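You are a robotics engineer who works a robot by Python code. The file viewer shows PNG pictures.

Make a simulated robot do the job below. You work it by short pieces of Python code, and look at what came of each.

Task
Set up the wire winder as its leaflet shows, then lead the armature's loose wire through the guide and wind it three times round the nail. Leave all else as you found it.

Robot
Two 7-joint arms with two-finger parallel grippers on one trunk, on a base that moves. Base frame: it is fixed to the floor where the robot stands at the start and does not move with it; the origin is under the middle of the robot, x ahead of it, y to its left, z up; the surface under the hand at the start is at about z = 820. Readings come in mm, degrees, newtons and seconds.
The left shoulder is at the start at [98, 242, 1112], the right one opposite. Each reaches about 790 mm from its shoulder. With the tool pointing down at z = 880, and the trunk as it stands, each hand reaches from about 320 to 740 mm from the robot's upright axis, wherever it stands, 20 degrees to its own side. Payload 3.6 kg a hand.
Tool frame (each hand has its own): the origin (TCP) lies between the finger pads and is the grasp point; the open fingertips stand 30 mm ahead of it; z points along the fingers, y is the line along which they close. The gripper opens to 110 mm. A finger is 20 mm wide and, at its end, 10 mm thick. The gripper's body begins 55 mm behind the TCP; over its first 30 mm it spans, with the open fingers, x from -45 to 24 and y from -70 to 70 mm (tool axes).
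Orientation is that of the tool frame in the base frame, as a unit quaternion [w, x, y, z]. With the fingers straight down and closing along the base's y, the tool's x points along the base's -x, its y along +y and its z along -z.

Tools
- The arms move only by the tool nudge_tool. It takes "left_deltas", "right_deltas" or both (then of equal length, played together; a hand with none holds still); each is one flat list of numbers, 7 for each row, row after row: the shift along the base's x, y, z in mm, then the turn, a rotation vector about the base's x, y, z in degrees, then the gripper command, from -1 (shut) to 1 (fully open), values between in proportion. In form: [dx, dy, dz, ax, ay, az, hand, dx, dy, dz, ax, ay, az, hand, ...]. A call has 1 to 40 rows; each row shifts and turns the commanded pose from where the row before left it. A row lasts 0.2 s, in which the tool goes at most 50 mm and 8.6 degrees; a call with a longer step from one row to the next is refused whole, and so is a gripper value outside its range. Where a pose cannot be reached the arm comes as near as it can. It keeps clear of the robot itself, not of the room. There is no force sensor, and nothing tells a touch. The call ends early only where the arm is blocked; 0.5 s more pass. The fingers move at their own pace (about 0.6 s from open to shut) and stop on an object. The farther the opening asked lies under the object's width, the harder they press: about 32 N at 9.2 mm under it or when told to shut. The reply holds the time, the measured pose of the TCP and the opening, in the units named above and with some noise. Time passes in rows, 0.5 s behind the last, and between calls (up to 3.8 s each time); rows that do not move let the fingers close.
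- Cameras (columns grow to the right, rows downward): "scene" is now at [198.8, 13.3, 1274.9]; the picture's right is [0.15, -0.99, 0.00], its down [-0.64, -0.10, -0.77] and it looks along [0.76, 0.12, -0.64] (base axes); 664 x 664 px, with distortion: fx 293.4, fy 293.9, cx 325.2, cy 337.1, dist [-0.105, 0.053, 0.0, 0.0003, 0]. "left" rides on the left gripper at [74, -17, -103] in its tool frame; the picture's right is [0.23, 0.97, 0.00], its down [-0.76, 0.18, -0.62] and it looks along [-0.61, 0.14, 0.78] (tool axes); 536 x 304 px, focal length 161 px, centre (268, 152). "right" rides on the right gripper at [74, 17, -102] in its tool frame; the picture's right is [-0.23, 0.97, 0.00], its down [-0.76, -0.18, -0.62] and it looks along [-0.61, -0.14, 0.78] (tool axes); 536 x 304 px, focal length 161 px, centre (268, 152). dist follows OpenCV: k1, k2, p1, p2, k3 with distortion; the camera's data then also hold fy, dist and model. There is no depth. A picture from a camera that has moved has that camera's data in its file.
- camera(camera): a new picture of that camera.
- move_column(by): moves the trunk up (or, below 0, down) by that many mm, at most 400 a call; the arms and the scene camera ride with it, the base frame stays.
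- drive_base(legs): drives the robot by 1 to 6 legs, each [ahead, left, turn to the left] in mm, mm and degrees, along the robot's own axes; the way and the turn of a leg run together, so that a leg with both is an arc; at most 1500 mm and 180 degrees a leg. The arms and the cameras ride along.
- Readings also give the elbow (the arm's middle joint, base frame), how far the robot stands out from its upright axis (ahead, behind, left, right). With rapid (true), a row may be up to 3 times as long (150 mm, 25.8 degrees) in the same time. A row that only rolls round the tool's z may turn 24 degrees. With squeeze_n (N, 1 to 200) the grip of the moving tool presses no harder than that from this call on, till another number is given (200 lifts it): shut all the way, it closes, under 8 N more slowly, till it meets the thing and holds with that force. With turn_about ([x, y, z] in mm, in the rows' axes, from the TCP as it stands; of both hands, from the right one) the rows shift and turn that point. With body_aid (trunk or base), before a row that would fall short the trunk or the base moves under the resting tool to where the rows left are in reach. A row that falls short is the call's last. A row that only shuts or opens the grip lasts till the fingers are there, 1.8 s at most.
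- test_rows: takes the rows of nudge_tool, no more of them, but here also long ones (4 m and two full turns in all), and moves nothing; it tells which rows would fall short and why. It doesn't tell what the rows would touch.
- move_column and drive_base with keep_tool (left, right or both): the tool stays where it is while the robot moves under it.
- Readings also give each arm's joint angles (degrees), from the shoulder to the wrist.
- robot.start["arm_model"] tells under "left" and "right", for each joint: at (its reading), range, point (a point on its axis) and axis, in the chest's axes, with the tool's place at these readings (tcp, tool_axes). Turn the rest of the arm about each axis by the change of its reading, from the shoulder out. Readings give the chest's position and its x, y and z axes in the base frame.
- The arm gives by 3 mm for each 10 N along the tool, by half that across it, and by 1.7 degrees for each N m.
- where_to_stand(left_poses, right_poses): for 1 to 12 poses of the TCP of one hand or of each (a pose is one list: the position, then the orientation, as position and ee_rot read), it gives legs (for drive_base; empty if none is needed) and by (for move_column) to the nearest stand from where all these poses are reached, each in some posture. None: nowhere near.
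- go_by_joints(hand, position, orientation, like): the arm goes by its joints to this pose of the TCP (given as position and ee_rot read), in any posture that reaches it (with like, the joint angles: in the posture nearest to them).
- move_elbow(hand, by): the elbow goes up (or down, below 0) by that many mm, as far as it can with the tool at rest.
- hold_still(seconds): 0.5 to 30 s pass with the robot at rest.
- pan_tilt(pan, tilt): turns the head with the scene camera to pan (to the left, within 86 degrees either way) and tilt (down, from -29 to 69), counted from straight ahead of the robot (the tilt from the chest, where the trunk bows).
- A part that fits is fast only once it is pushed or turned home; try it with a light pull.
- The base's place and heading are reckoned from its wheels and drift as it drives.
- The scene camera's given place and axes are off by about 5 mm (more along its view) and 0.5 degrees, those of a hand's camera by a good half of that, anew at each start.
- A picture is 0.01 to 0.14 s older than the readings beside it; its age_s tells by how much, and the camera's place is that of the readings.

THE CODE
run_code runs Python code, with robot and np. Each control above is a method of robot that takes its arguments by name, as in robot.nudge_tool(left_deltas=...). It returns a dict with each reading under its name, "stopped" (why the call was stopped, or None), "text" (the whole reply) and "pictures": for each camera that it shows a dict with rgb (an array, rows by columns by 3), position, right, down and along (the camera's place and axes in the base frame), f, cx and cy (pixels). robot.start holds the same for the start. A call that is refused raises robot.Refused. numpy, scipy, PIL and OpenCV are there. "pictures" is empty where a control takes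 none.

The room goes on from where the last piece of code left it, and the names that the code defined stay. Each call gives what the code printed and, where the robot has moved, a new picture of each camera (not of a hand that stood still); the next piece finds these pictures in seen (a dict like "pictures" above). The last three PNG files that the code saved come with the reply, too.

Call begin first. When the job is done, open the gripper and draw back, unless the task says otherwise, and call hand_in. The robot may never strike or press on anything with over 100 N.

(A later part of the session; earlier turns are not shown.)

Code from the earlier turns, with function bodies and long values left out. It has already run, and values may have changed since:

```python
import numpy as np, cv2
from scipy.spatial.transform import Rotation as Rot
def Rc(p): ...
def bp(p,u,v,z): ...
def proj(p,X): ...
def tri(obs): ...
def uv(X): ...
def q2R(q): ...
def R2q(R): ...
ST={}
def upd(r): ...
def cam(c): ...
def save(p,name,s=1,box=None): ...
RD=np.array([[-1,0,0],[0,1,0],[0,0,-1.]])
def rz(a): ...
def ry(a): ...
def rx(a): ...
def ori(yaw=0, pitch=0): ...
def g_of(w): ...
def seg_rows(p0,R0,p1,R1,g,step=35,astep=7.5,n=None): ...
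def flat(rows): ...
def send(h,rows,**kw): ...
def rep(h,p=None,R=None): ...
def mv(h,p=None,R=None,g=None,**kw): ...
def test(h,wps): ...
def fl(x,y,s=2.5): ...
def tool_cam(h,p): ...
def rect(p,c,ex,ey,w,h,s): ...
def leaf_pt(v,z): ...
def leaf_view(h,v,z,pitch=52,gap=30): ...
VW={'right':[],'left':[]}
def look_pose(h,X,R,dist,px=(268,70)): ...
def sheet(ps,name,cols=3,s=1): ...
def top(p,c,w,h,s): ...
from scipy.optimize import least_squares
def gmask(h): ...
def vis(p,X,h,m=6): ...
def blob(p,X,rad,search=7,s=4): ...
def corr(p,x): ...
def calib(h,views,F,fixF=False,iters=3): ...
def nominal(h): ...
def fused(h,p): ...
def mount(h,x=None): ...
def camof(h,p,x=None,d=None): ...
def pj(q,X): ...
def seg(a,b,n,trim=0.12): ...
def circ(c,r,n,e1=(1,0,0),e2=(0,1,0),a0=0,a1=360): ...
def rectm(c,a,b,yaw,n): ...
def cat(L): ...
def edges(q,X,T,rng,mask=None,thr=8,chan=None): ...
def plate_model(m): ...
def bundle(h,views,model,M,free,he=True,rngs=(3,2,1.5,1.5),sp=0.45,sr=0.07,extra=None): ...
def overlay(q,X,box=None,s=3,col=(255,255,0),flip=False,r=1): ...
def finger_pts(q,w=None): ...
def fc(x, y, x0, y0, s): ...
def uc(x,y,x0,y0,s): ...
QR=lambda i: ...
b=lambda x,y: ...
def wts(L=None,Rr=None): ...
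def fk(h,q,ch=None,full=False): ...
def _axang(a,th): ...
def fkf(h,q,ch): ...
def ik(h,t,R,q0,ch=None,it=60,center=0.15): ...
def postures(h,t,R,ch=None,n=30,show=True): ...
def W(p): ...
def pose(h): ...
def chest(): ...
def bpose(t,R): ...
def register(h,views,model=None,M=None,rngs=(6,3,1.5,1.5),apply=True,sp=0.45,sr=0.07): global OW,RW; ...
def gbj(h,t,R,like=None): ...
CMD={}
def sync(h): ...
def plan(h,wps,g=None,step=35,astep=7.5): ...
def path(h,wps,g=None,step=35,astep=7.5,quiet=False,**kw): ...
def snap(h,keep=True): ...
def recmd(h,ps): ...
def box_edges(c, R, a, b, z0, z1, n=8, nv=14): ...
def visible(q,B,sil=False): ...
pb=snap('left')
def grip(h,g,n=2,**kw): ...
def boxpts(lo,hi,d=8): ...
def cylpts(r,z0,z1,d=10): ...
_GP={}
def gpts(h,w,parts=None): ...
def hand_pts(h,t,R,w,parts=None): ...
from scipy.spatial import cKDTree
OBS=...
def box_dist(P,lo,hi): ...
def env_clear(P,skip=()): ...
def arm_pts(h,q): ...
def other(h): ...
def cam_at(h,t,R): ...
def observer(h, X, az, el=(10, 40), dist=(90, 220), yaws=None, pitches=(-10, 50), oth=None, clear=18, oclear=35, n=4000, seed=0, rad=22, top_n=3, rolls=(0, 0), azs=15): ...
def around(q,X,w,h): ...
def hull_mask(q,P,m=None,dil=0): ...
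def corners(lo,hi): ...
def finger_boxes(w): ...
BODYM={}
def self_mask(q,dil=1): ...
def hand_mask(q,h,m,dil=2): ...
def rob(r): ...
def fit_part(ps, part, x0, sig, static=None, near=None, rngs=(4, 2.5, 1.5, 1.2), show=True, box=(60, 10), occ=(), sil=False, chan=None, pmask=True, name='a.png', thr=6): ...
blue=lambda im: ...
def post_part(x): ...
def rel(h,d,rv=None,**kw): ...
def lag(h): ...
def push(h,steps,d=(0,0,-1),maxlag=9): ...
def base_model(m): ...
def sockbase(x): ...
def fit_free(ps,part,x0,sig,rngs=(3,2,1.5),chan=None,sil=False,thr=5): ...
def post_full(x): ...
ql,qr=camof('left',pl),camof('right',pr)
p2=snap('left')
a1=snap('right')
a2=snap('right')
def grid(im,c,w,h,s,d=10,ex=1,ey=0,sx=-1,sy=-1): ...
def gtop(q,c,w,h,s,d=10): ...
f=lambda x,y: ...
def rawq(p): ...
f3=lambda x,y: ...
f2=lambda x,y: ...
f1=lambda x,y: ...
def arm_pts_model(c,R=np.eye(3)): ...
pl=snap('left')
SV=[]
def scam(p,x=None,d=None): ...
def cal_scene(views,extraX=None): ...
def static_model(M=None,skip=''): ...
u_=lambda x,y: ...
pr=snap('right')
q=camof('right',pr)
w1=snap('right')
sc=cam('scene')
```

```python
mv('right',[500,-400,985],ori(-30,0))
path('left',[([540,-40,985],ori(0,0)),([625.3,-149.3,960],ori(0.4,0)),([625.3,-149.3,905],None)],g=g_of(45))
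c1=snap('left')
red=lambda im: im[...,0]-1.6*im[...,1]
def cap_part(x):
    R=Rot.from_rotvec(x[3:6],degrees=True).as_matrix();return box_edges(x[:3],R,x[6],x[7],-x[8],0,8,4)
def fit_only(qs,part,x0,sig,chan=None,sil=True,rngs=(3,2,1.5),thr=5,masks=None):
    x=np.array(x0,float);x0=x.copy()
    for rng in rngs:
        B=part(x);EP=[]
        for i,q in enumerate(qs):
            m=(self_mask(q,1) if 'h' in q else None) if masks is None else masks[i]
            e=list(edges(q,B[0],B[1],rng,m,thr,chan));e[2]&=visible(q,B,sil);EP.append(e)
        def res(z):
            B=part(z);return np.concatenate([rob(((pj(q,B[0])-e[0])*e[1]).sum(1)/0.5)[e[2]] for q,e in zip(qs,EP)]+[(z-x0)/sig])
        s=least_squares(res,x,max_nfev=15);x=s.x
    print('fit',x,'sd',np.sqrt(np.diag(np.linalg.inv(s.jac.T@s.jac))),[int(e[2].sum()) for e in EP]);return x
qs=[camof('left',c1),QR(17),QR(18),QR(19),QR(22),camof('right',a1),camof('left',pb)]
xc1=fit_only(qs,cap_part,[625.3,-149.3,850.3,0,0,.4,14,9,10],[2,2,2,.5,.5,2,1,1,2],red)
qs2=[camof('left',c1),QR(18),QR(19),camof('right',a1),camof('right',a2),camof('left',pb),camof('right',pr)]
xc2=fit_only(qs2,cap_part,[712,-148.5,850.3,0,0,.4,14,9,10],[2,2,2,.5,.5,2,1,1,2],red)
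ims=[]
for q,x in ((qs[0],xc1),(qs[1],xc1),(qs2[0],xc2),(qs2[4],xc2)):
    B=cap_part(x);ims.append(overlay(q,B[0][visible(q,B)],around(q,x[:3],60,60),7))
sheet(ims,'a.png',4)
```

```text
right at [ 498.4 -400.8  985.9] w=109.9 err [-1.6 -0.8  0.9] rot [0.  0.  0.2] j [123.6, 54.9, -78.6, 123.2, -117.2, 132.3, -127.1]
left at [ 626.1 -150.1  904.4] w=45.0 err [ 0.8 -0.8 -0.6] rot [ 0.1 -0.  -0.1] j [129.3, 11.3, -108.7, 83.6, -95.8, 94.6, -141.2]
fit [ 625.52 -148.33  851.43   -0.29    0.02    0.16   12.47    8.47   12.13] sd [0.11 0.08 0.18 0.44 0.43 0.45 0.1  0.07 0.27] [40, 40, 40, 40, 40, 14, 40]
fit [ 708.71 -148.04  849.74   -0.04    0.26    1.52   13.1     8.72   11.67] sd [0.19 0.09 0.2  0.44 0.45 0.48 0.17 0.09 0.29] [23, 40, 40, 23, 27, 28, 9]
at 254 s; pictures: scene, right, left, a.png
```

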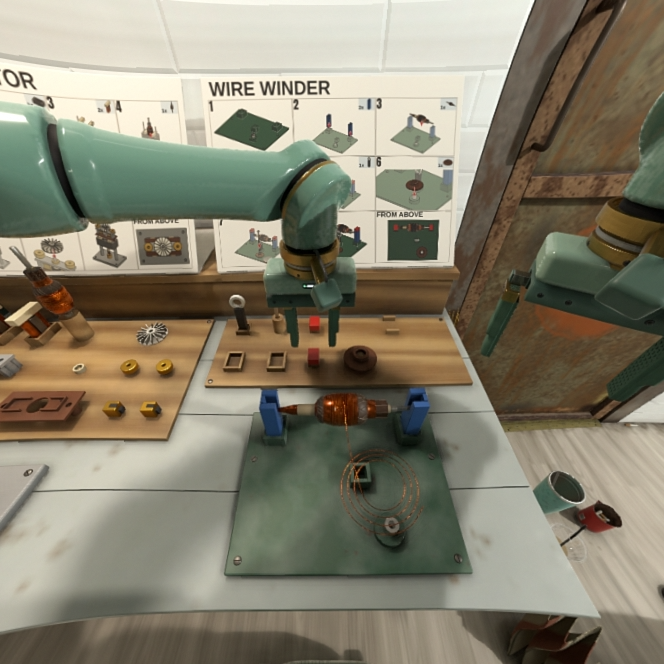

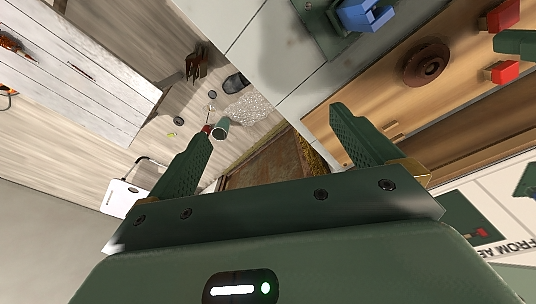

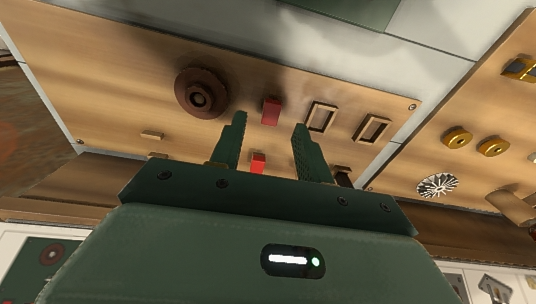

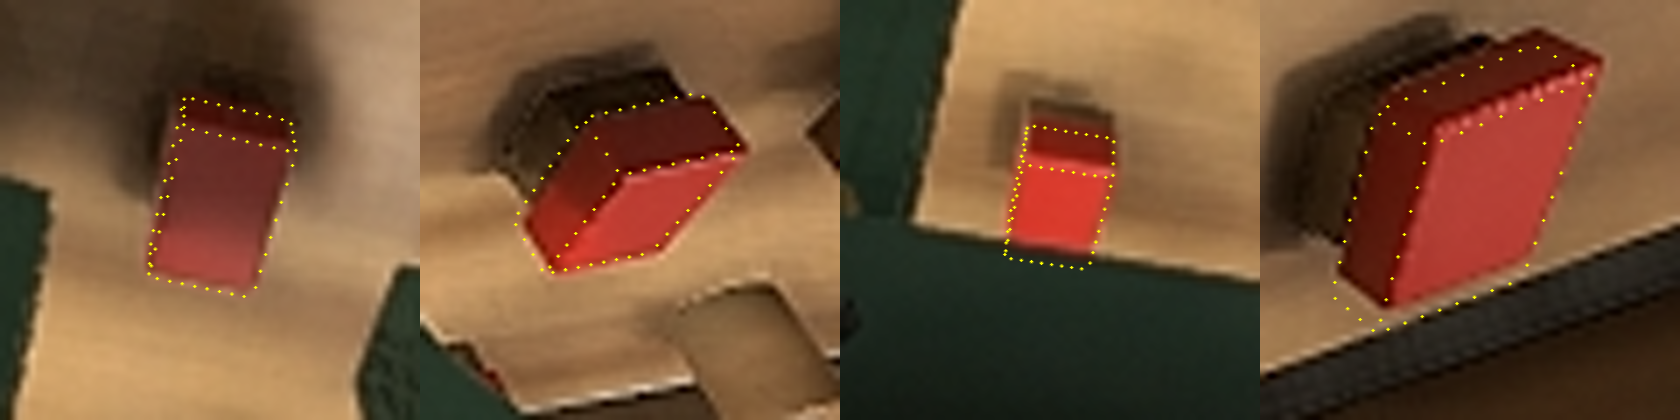

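```python
mv('left',[625.3,-148.2,871],ori(0.3,0),g=g_of(38),step=10)
grip('left',g_of(25),1);grip('left',-1,3)
c2=snap('left')
rel('left',[0,0,25],step=5)
del OBS['cap1']
c3=snap('left')
path('left',[([600,-170,960],None),([560,-200,1010],None)])
ob=observer('right',[560,-200,975],90,el=(-25,0),dist=(130,260),n=20000,oclear=25,pitches=(-10,70),azs=40)
sheet([overlay(camof('left',p),None,(220,70,330,180),5) for p in (c2,c3)],'a.png',2)
```

```text
left at [ 624.6 -147.3  870.2] w=37.6 err [-0.7  0.9 -0.8] rot [ 0.1 -0.  -0. ] j [125.9, 11.8, -109.8, 85.3, -97.7, 91.0, -138.2]
left width 24.9
left width 17.1
left at [ 624.5 -147.   895.9] w=17.1 err [-0.8  1.2 -0.1] rot [ 0.2 -0.2  0.1] j [128.6, 11.9, -109.0, 84.8, -96.4, 93.6, -140.0]
left at [ 558.  -199.7 1010.3] w=17.1 err [-2.   0.3  0.3] rot [ 0.2 -0.2  0.1] j [141.2, 6.3, -100.9, 85.5, -89.9, 105.1, -137.5]
2.13 [ 617. -336.  957.] [21. 58.  0.] [501. 131.] env 54 postR oth 27 [ 120.   59.  -97.  137. -157.   70. -128.]
2.0 [ 438. -294.  938.] [-218.   57.    0.] [ 51. 246.] env 19 arm oth 28 [ 91.  48. -68. 115. -75. 107.  73.]
2.0 [ 611. -335.  920.] [25. 43.  0.] [493. 190.] env 41 postR oth 36 [ 125.   56. -104.  131. -138.   68. -138.]
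at 260 s; pictures: scene, left, a.png
```

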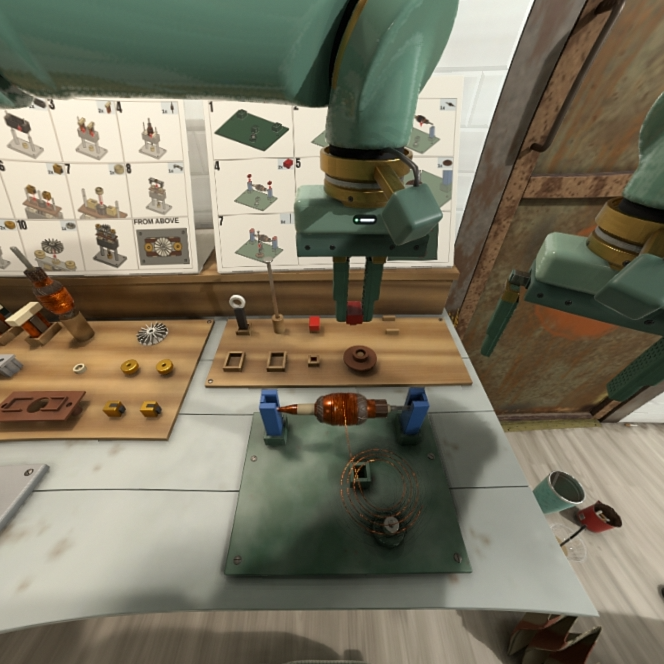

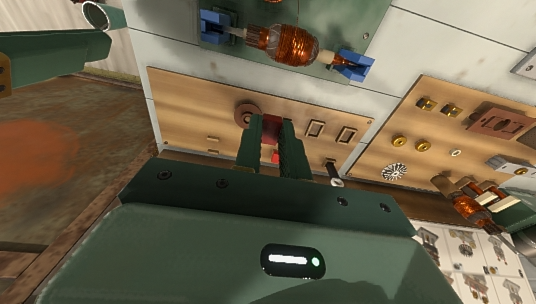

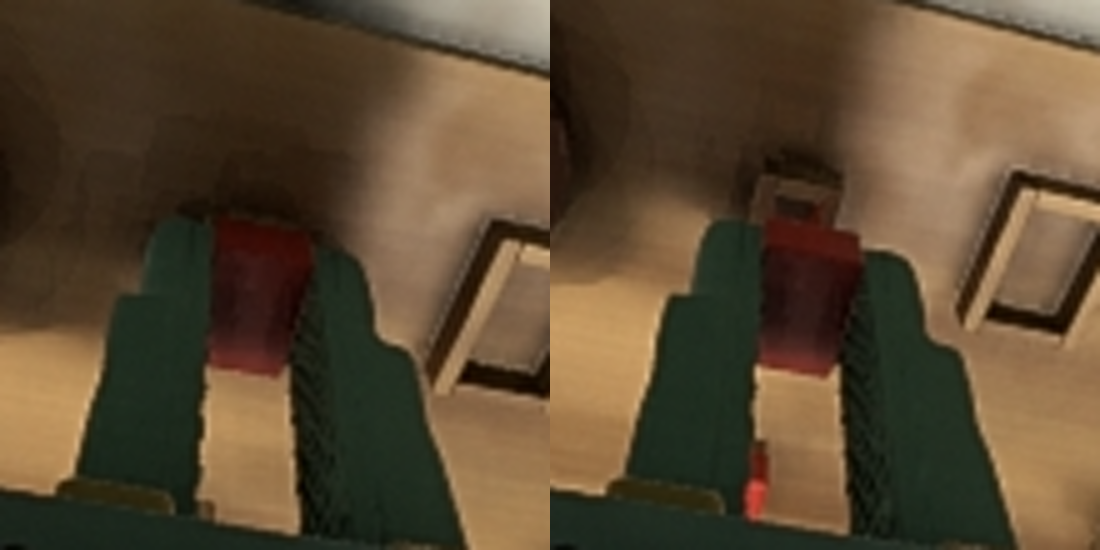

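```python
t,R,_=ob[2]
wps=[([580,-400,960],ori(0,20)),(t+[0,-15,10],R)]
test('right',wps);path('right',wps)
c4=snap('right');c5=snap('left');sc=cam('scene')
q=camof('right',c4);ql=camof('left',c5)
xcap=np.array([*(ql['t']+[0,0,-19.6]),0,0,.3,12.8,8.8,12])
B=cap_part(xcap)
sheet([cv2.resize(overlay(q,B[0][visible(q,B)],around(q,xcap[:3]-[0,0,10],110,110),6,flip=True),(660,660)),cv2.resize(overlay(scam(sc),None,around(scam(sc),xcap[:3]-[0,0,10],55,55),12),(660,660))],'a.png',2)
save(gtop(camof('left',c3),[625,-148,839.5],40,40,14,5),'b.png')
```

```text
every row is in reach
right at [ 609.1 -351.3  931.3] w=109.9 err [-1.6 -1.6  1. ] rot [-0.1 -0.1  0.2] j [104.1, 59.0, -78.4, 131.1, -141.1, 80.6, -152.6]
at 262 s; pictures: scene, right, a.png, b.png
```

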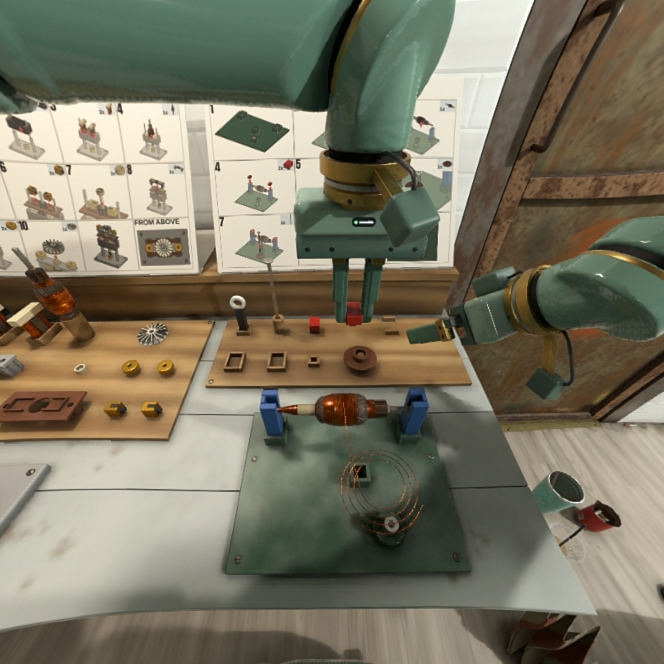

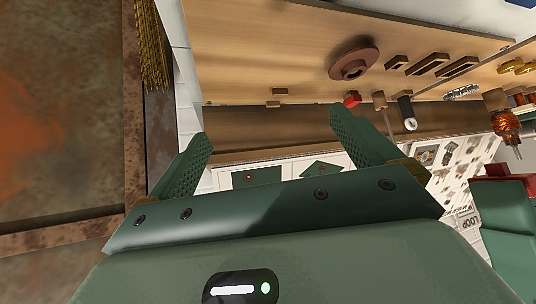

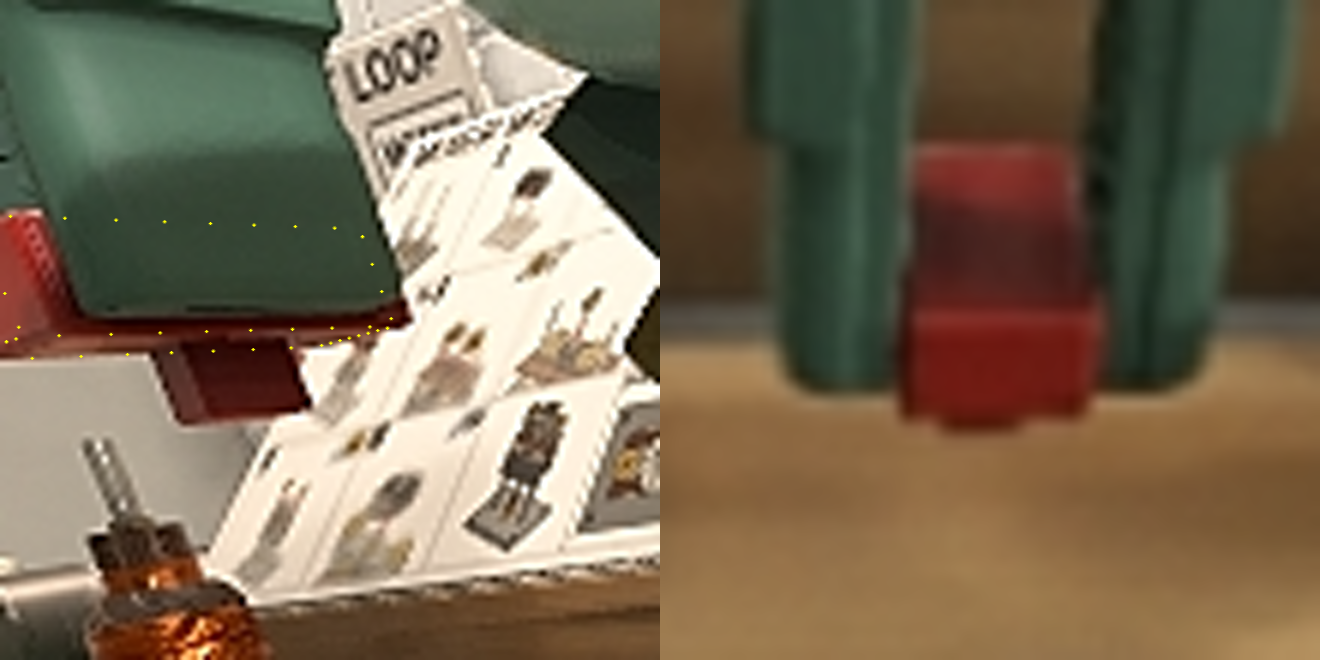

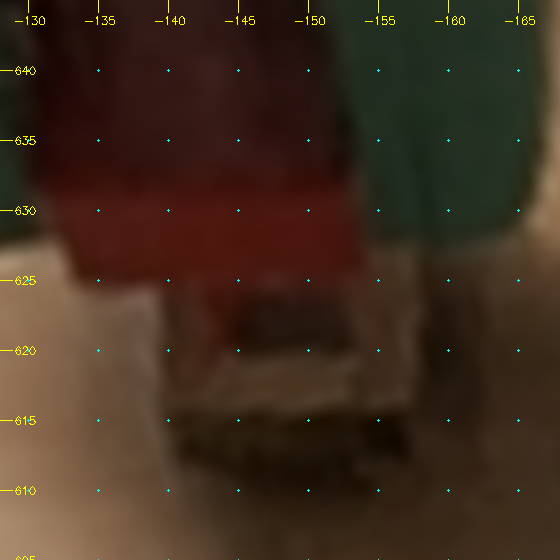

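```python
ob=observer('right',[501.3,-275.6,912],90,oth=[([501.3,-275.6,z],ori(0.4,0)) for z in(935,965)],n=30000,dist=(130,300),el=(5,35),oclear=25,pitches=(-10,60),top_n=5)
```

```text
1.83 [ 476. -444.  882.] [-185.    4.    0.] [ 37. 207.] env 24 table oth 26 [ 119.   67.  -95.  131. -117.  113.   32.]
1.76 [ 449. -441.  899.] [-190.   17.    0.] [ 38. 186.] env 40 table oth 25 [ 120.   66.  -95.  128. -107.  120.   32.]
1.72 [ 393. -419.  915.] [-210.   46.    0.] [ 35. 182.] env 60 table oth 30 [106.  71. -87. 125. -83. 119.  46.]
1.7 [ 438. -445.  948.] [-189.   32.    0.] [ 31. 131.] env 90 table oth 29 [ 130.   63. -102.  119.  -97.  133.   19.]
1.67 [ 411. -433.  961.] [-204.   52.    0.] [ 31. 128.] env 102 postR oth 32 [119.  67. -95. 116. -83. 134.  31.]
at 262 s; pictures: none, as the robot has not moved
```

```python
ob=observer('right',[501.3,-275.6,912],90,oth=[([501.3,-275.6,z],ori(0.4,0)) for z in(935,965)],n=12000,dist=(130,300),el=(10,35),oclear=25,pitches=(-10,40),top_n=3,yaws=(-30,5))
t,R,_=ob[0]
wps=[([590,-440,960],ori(-5,20)),(t,R)]
test('right',wps);path('right',wps)
path('left',[([501.3,-275.6,985],None),([501.3,-275.6,952],None)],step=20)
pl=snap('left');pr=snap('right');sc=cam('scene')
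ql,qr,qs=camof('left',pl),camof('right',pr),scam(sc)
N=[501.3,-275.6,915]
sheet([overlay(ql,None,around(ql,N,70,70),8),cv2.resize(overlay(qr,None,around(qr,N,140,140),4),(560,560)),overlay(qs,None,around(qs,N,70,70),8)],'a.png',3)
```

```text
Traceback (most recent call last):
  File "code77", line 3, in <module>
    t,R,_=ob[0]
          ~~^^^
IndexError: list index out of range
at 262 s; pictures: none, as the robot has not moved
```

```python
ob=observer('right',[501.3,-275.6,912],85,oth=[([501.3,-275.6,z],ori(0.4,0)) for z in(935,965)],n=25000,dist=(170,330),el=(10,40),oclear=22,pitches=(-10,50),top_n=4,yaws=(-30,15),azs=25)
```

```text
2.03 [ 522. -444.  950.] [ 2. 16.  0.] [499.  42.] env 92 table oth 24 [ 134.   68.  -99.  133. -120.  106. -151.]
1.94 [ 518. -444.  934.] [ 1. -9.  0.] [498.  70.] env 76 table oth 25 [ 136.   58. -108.  116. -106.  116. -164.]
1.88 [ 516. -450.  933.] [ 7. 19.  0.] [501.  83.] env 74 table oth 29 [ 131.   72.  -98.  136. -122.  102. -155.]
1.85 [ 501. -455.  938.] [1. 7. 0.] [503.  79.] env 80 table oth 35 [ 134.   68. -101.  130. -115.  111. -156.]
at 262 s; pictures: none, as the robot has not moved
```

```python
t,R=np.array([515,-455,945.]),ori(-4,3)
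wps=[([590,-440,960],ori(-5,20)),(t,R)]
test('right',wps);path('right',wps)
path('left',[([501.3,-275.6,985],None),([501.3,-275.6,953],None)],step=20)
pl=snap('left');pr=snap('right');sc=cam('scene')
ql,qr,qs=camof('left',pl),camof('right',pr),scam(sc)
N=[501.3,-275.6,915]
sheet([overlay(ql,None,around(ql,N,70,70),8),cv2.resize(overlay(qr,None,around(qr,N,140,140),4),(560,560)),overlay(qs,None,around(qs,N,70,70),8)],'a.png',3)
```

```text
every row is in reach
right at [ 513.4 -455.2  943.9] w=109.9 err [-1.6 -0.2 -1.1] rot [-0.  -0.1  0.1] j [119.9, 65.5, -83.9, 125.4, -121.9, 123.9, -158.8]
left at [ 500.  -274.9  953.3] w=17.1 err [-1.3  0.7  0.3] rot [ 0.2 -0.2  0.1] j [135.4, -5.1, -98.5, 88.1, -91.6, 97.2, -120.0]
at 266 s; pictures: scene, right, left, a.png
```

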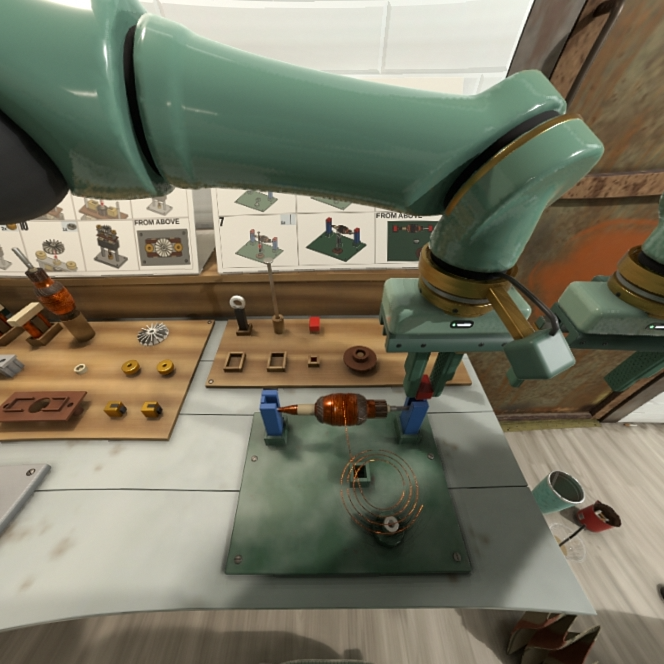

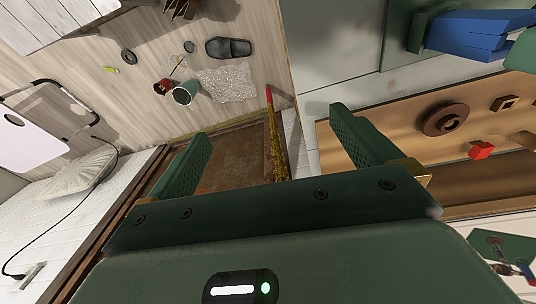

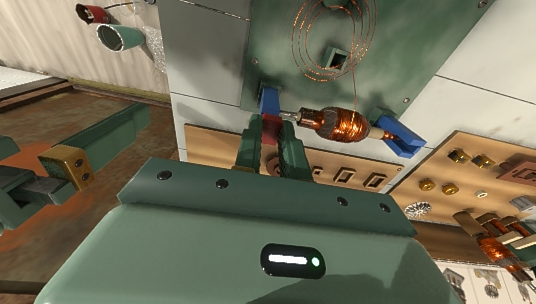

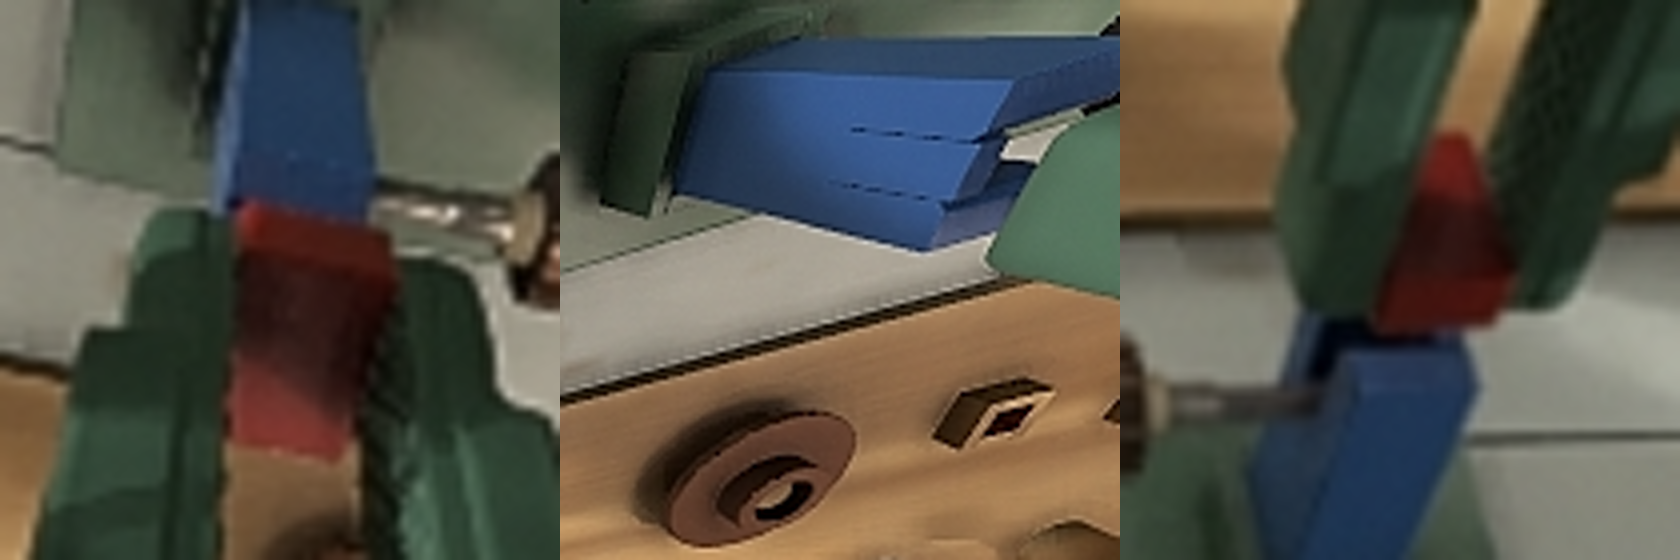

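```python
def posttop_part(x):
    R=Rot.from_rotvec(x[3:6],degrees=True).as_matrix();B=box_edges(x[:3],R,12.8,8.9,-58,0,8,16)
    k=B[4][:,0]!=2;return [b_[k] for b_ in B]
def cap_in_hand(p,h='left',x0=(0,0,19.6,0,0,0)):
    q=camof(h,p);t,R=q['t'],q['R']
    def part(x):
        Rr=R@Rot.from_rotvec(x[3:6],degrees=True).as_matrix()@RD;return box_edges(t+R@x[:3],Rr,12.8,8.8,-12,0,8,4)
    x=fit_only([q],part,list(x0),[2,.3,.7,.3,.7,.3],red,masks=[BODYM[h]]);B=part(x)
    return x,overlay(q,B[0][visible(q,B)],around(q,t+R@x[:3],60,60),9)
xa,im1=cap_in_hand(c5);xb,im2=cap_in_hand(pl)
capocc=hand_pts('left',*pose('left'),18,['fing'])
xp,Dv=fit_part([('left',pl),('right',pr)],posttop_part,[501.3,-275.6,908.6,0,0,0.4],[2,2,.6,1,1,.7],near=[501.3,-275.6,890],sil=True,chan=blue,static=static_model(skip='LRGN'),box=(90,0),name='b.png',occ=[corners([488,-286,905],[514,-266,935])])
ql=camof('left',pl,None,Dv[0]);cc=ql['t']+ql['R']@((xa[:3]+xb[:3])/2);print('cap top centre',cc,'post',xp[:3],'tool rot',Rot.from_matrix(ql['R']@ori(0).T).as_rotvec(degrees=True))
sheet([im1,im2],'a.png',2)
```

```text
fit [-2.06  0.36 20.23 -0.05  0.06 -0.18] sd [0.33 0.15 0.56 0.29 0.69 0.29] [33]
fit [-2.01  0.21 20.27 -0.05  0.11 -0.08] sd [0.33 0.16 0.55 0.29 0.69 0.29] [33]
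fit [ 501.67 -276.07  908.62   -0.06   -0.06    0.57] sd [0.26 0.32 0.41 0.37 0.27 0.48] n [(153, 23), (45, 34)]
Dv [[ 1.08  0.33  0.39  0.04 -0.09 -0.1 ]
 [ 0.21 -0.74  0.09 -0.02  0.01 -0.02]]
cap top centre [ 502.33 -274.65  933.38] post [ 501.67 -276.07  908.62] tool rot [ 0.17 -0.27  0.18]
at 266 s; pictures: b.png, a.png
```

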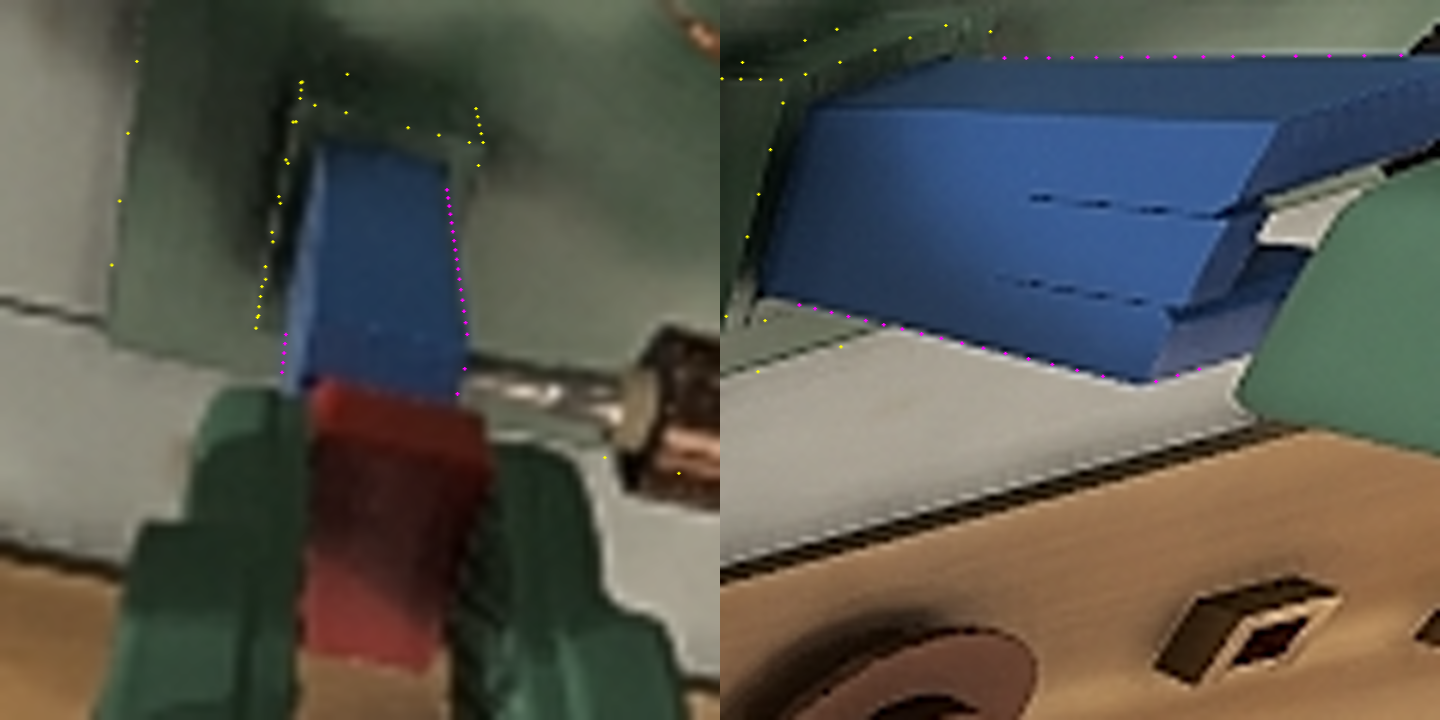

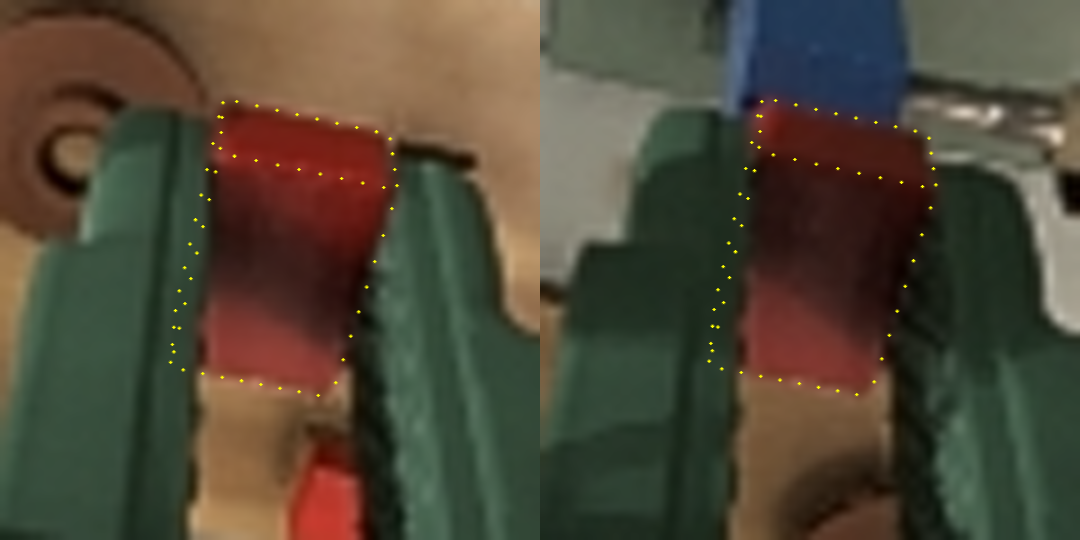

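```python
rel('left',[-0.7,-1.0,0],[0,0,0.3])
push('left',[3,2,2,2,2,2,2,2],maxlag=4)
def trio(N,name='a.png',w=(70,140,70)):
    global pl,pr,sc,ql,qr,qs
    pl=snap('left');pr=snap('right');sc=cam('scene')
    ql,qr,qs=camof('left',pl),camof('right',pr),scam(sc)
    sheet([cv2.resize(overlay(q,None,around(q,N,k,k),560/k),(560,560)) for q,k in zip((ql,qr,qs),w)],name,3)
trio([501.3,-275.6,912])
```

```text
left at [ 500.2 -275.2  954.1] w=17.1 err [-0.4  1.4  1.1] rot [ 0.1 -0.   0.1] j [135.4, -5.3, -98.5, 87.9, -91.6, 97.3, -119.6]
cmd [ 500.6 -276.6  950. ] lag [-0.4  2.2  1.1] fkz [ 499.9 -274.2  951.7] w 17.1
cmd [ 500.6 -276.6  948. ] lag [-0.2  1.6  1.5] fkz [ 500.  -274.8  949.8] w 17.1
cmd [ 500.6 -276.6  946. ] lag [0.2 1.3 1.2] fkz [ 500.4 -274.9  947.5] w 17.1
cmd [ 500.6 -276.6  944. ] lag [-0.1  0.3  0.7] fkz [ 500.3 -275.   945. ] w 17.1
cmd [ 500.6 -276.6  942. ] lag [-0.8  0.2  0.2] fkz [ 499.7 -275.3  942.9] w 17.1
cmd [ 500.6 -276.6  940. ] lag [-1.1  1.   0.2] fkz [ 499.7 -275.5  940.9] w 17.1
cmd [ 500.6 -276.6  938. ] lag [-1.2  1.1  2.4] fkz [ 499.2 -275.4  941.1] w 17.1
cmd [ 500.6 -276.6  936. ] lag [-1.   0.7  4.2] fkz [ 499.7 -276.4  940.9] w 17.0
at 272 s; pictures: scene, left, a.png
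```

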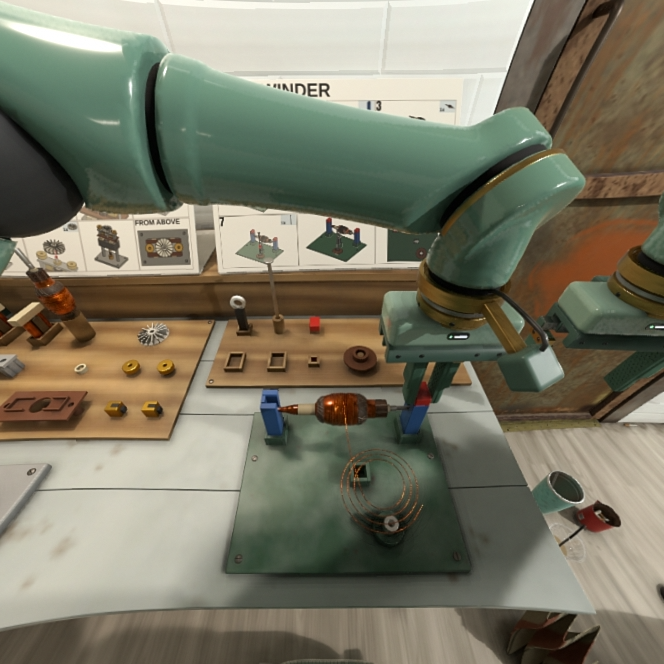

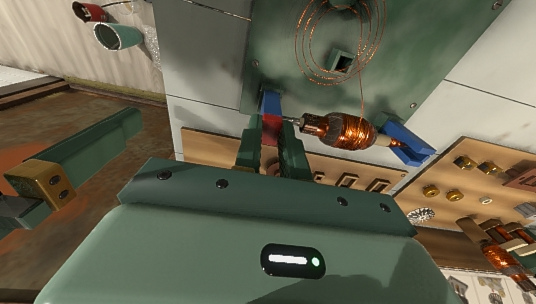

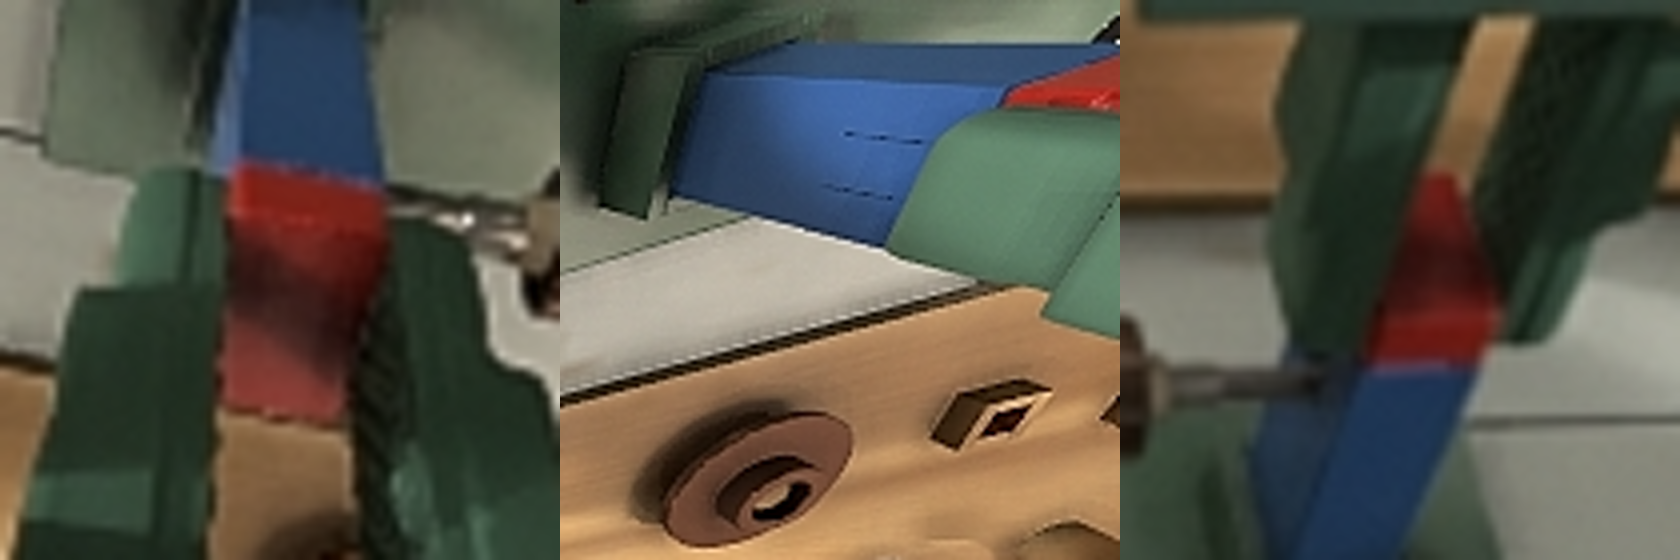

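```python
push('left',[2],maxlag=9)
push('left',[6,2.5],d=(0,0,1))
trio([501.3,-275.6,912])
```

```text
cmd [ 500.6 -276.6  934. ] lag [-0.6  0.8  6.2] fkz [ 500.7 -276.1  940.8] w 17.0
cmd [ 500.6 -276.6  940. ] lag [-1.3  0.8  0.5] fkz [ 499.3 -275.9  941.4] w 17.0
cmd [ 500.6 -276.6  942.5] lag [-1.2  0.2  0. ] fkz [ 499.1 -275.8  942.8] w 17.0
at 274 s; pictures: scene, a.png
```

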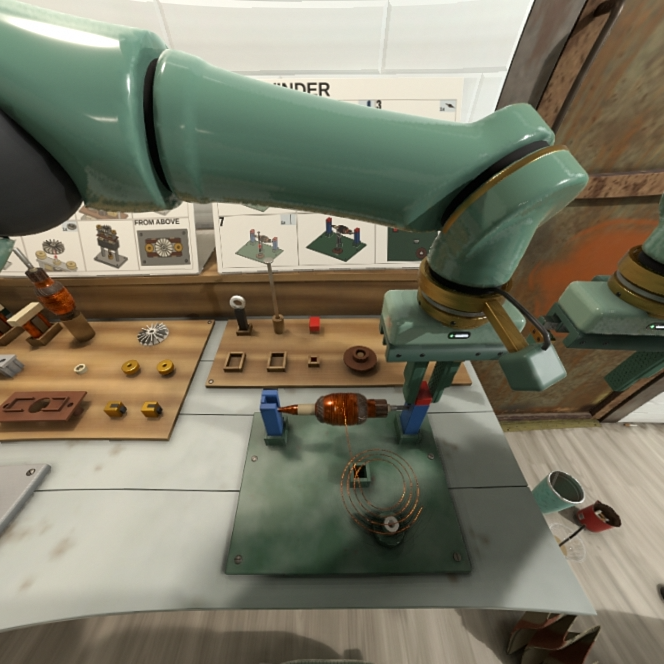

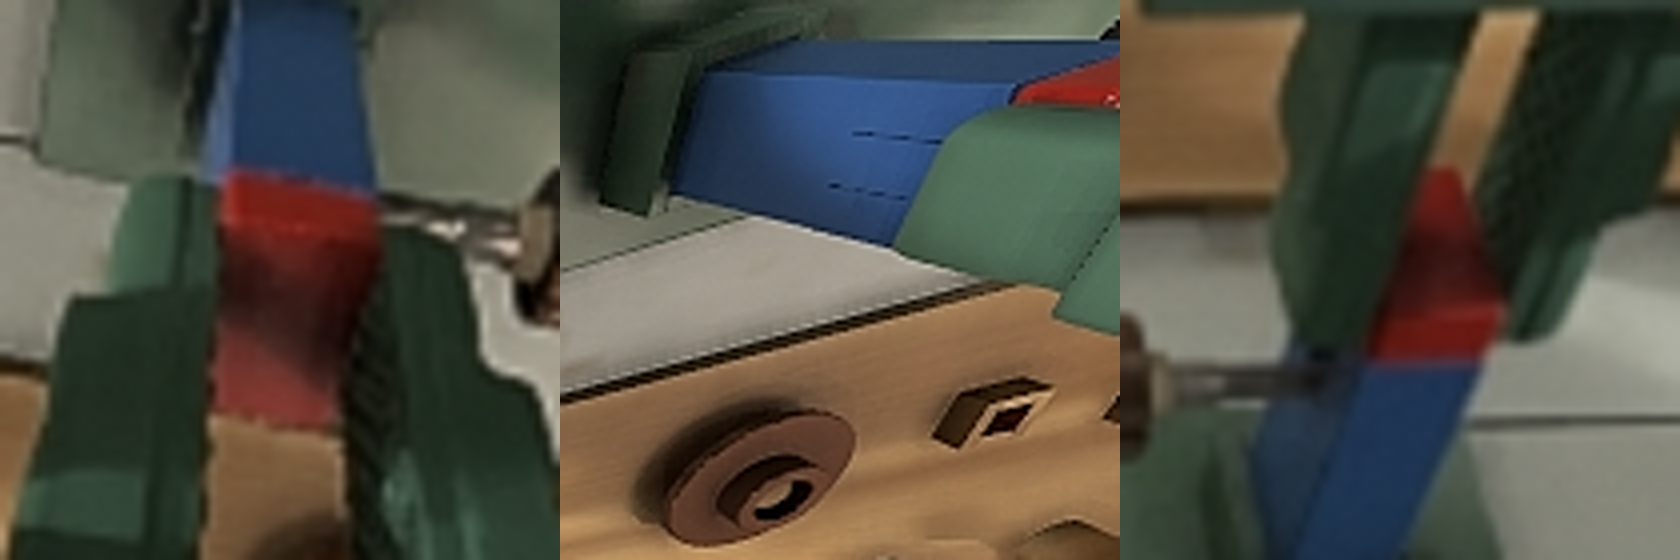

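```python
push('left',[3,2.5],maxlag=9)
push('left',[2.5],d=(0,0,1))
grip('left',g_of(36),2)
rel('left',[0,0,35],step=12)
OBS['postR']=([488,-286,820],[516,-266,922])
xc2=fit_only([QR(18),QR(19),camof('right',a1),camof('right',a2),camof('left',c1)],cap_part,[706,-148.3,851.4,0,0,.4,12.8,8.8,12],[3,2,.5,.2,.2,1,.1,.1,.1],red,rngs=(5,3,2,1.5))
# nail: fit its line
def cyl_sil(q,A,B,r,n=14):
    A=np.array(A,float);B=np.array(B,float);a=(B-A)/np.linalg.norm(B-A);P_=A+(B-A)*np.linspace(0,1,n)[:,None]
    d=q['position']-P_;d-=np.outer(d@a,a);D=np.linalg.norm(d,axis=1,keepdims=True);d/=D;s=np.cross(a,d);c=r/D;sn=np.sqrt(1-c*c)
    return np.vstack([P_+r*(c*d+sn*s),P_+r*(c*d-sn*s)]),np.tile(a,(2*n,1))
def fit_view(qs,part,x0,sig,chan=None,rngs=(4,2.5,1.5),thr=5,masks=None):
    x=np.array(x0,float);x0=x.copy()
    for rng in rngs:
        EP=[]
        for i,q in enumerate(qs):
            m=(self_mask(q,2) if 'h' in q else None) if masks is None else masks[i]
            X,T=part(x,q);EP.append(edges(q,X,T,rng,m,thr,chan))
        def res(z): return np.concatenate([rob(((pj(q,part(z,q)[0])-e[0])*e[1]).sum(1)/0.5)[e[2]] for q,e in zip(qs,EP)]+[(z-x0)/sig])
        s=least_squares(res,x,max_nfev=15);x=s.x
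    print('fit',x,'sd',np.sqrt(np.diag(np.linalg.inv(s.jac.T@s.jac))),[int(e[2].sum()) for e in EP],'rms',np.sqrt(np.mean(s.fun**2))*.5);return x
nail_part=lambda x,q: cyl_sil(q,[x[0],x[1],870],[x[2],x[3],970],x[4])
nq=[QR(17),QR(21),QR(22),camof('left',p2),camof('left',VW['left'][4]),scam(SV[0])]
xn=fit_view(nq,nail_part,[702,-85,699,-84,3],[3,3,3,3,.5])
sheet([cv2.resize(overlay(q,nail_part(xn,q)[0],around(q,[700,-85,925],140,140),3.5),(490,490)) for q in nq],'a.png',3)
```

```text
cmd [ 500.6 -276.6  939.5] lag [-0.3  0.3  0.8] fkz [ 499.7 -276.   941.2] w 17.0
cmd [ 500.6 -276.6  937. ] lag [-0.7 -0.2  2.8] fkz [ 499.2 -277.2  940.2] w 17.0
cmd [ 500.6 -276.6  939.5] lag [-0.6 -0.2  0.3] fkz [ 499.7 -277.1  940.3] w 17.0
left width 36.0
left at [ 501.2 -276.3  974.6] w=36.0 err [0.6 0.3 0.1] rot [ 0.1 -0.1  0.1] j [137.6, -5.3, -97.5, 86.1, -90.3, 99.7, -122.0]
fit [ 706.39 -147.94  850.04   -0.04    0.05    0.95   12.58    8.65   11.96] sd [0.15 0.1  0.15 0.2  0.19 0.45 0.07 0.06 0.09] [40, 40, 39, 40, 34]
fit [702.14 -83.09 700.52 -80.72   2.97] sd [0.47 0.41 0.45 0.42 0.06] [25, 28, 14, 28, 25, 26] rms 0.5702273563379902
at 278 s; pictures: scene, left, a.png
```

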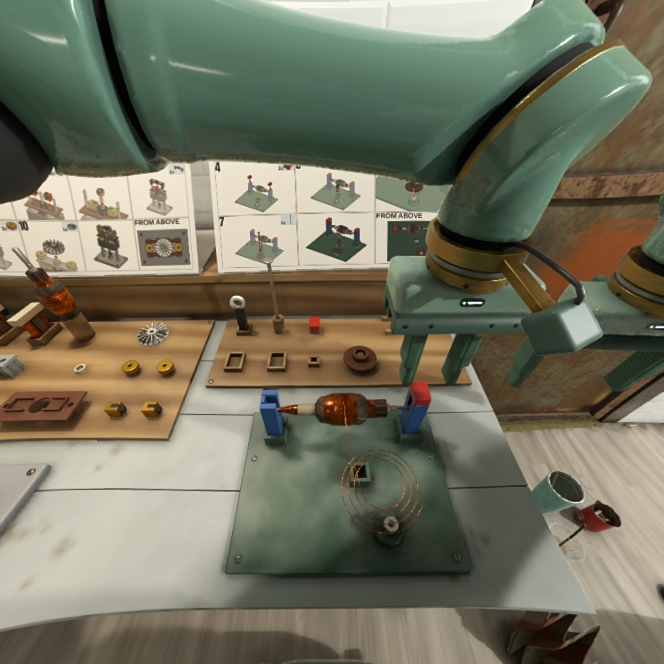

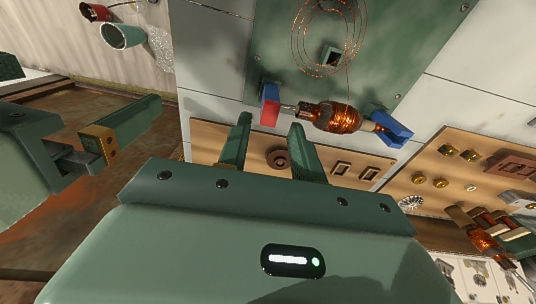

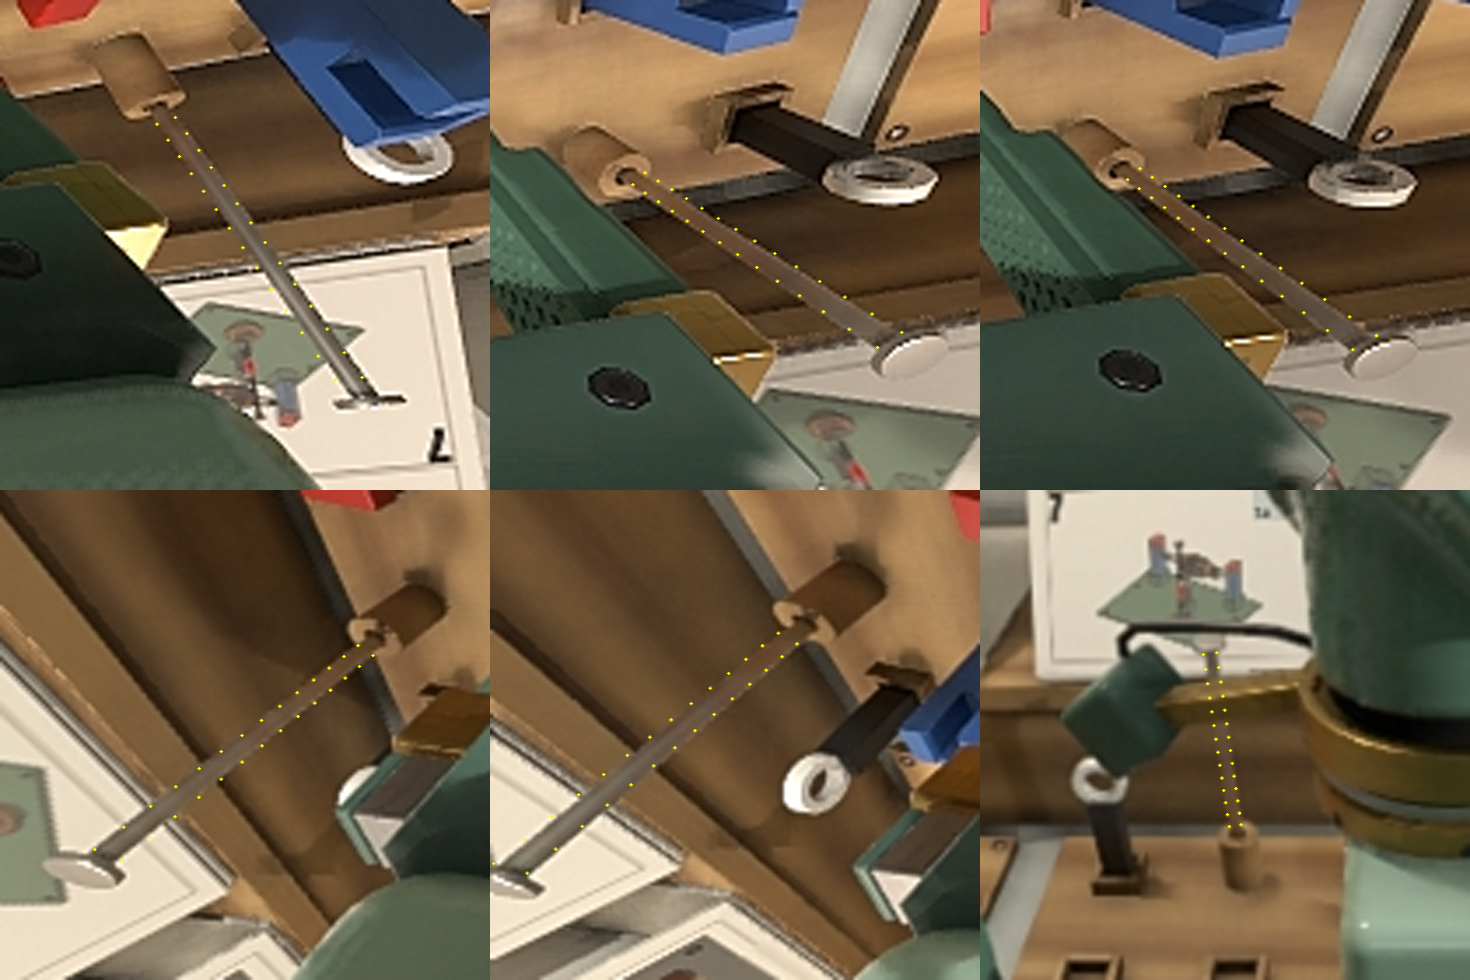

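```python
def gpts(h,w,parts=None):
    k=(h,round(w),2)
    if k not in _GP:
        L={};f=[]
        for s in(-1,1):
            a=boxpts([-10,w/2,6],[10,w/2+10,30],4);b_=boxpts([-11,w/2,-55],[11,w/2+15,8],6);c_=boxpts([-14,max(w/2-5,0),-72],[14,w/2+17,-55],6)
            f+=[a*[1,s,1],b_*[1,s,1],c_*[1,s,1]]
        L['fing']=np.vstack(f)
        L['body']=np.vstack([boxpts([-25,-57,-76],[25,57,-55],6),boxpts([-31,-63,-118],[31,63,-76],6),boxpts([-46,-28,-125],[-25,28,-60],6),cylpts(42,-165,-118),cylpts(52,-250,-165)])
        c,cR=mount(h);L['cam']=np.vstack([c+boxpts([-19,-19,-36],[19,19,4],6)@cR.T,seg([40,0,-140],c-cR[:,2]*25,8,0)[0]])
        _GP[k]=L
    return np.vstack([v for n,v in _GP[k].items() if parts is None or n in parts])
OBS['tnail']=([697,-87,820],[706,-77,975]);OBS['tnailh']=([692,-89,974],[709,-72,980]);OBS['tnailb']=([692,-94,820],[713,-73,862]);OBS['cap2']=([693,-157,820],[720,-139,852]);OBS['shelf']=([760,-425,820],[900,900,930]);OBS['ledge']=([747,-402,912],[900,900,928])
def sweep(h,wps,w=None,skip=(),n=6):
    p0,R0=CMD[h];w=ST[h+'_grip_width'] if w is None else w;o=other(h)
    tree=cKDTree(hand_pts(o,*CMD[o],ST[o+'_grip_width']));out=[]
    for p1,R1 in wps:
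        p1=p0 if p1 is None else np.array(p1,float);R1=R0 if R1 is None else R1;rv=Rot.from_matrix(R1@R0.T).as_rotvec();best=(1e9,'');ob_=1e9
        k=max(n,int(np.linalg.norm(p1-p0)/15),int(np.degrees(np.linalg.norm(rv))/8))
        for s in np.linspace(0,1,k+1)[1:]:
            P_=hand_pts(h,p0+(p1-p0)*s,Rot.from_rotvec(rv*s).as_matrix()@R0,w);best=min(best,env_clear(P_,skip));ob_=min(ob_,tree.query(P_[::3])[0].min())
        out.append((round(float(best[0])),best[1],round(float(ob_))));p0,R0=p1,R1
    print('sweep',out);return out
RC=ori(0.6,28);TC=np.array([697.2,-148,871.5])
wps=[([560,-200,1000],ori(0.6,10)),(TC-RC[:,2]*110,RC),(TC-RC[:,2]*35,RC),(TC,RC)]
sweep('left',wps,38,skip=('cap2',));test('left',wps)
path('left',wps[:3],g=g_of(38))
c6=snap('left');q=camof('left',c6)
xc2b=fit_only([q],cap_part,[706.4,-148,850.6,0,0,.6,12.8,8.8,12],[2,2,.3,.1,.1,1,.05,.05,.05],red)
B=cap_part(xc2b);save(overlay(q,B[0][visible(q,B)],(200,60,400,200),5),'a.png');print(q['t']-CMD['left'][0])
```

```text
sweep [(26, 'postR', 63), (43, 'tnailh', 137), (19, 'tnailh', 178), (6, 'tnail', 186)]
every row is in reach
left at [ 678.5 -148.3  902.2] w=37.8 err [-2.2 -0.2 -0.2] rot [ 0.3 -0.  -0.1] j [131.9, 12.1, -114.1, 93.8, -118.2, 78.1, -117.5]
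fit [ 705.7  -148.5   850.53    0.     -0.      0.52   12.8     8.78   12.  ] sd [0.39 0.13 0.28 0.1  0.1  0.6  0.05 0.05 0.05] [40]
[-2.54 -0.33  0.26]
at 280 s; pictures: scene, left, a.png
```

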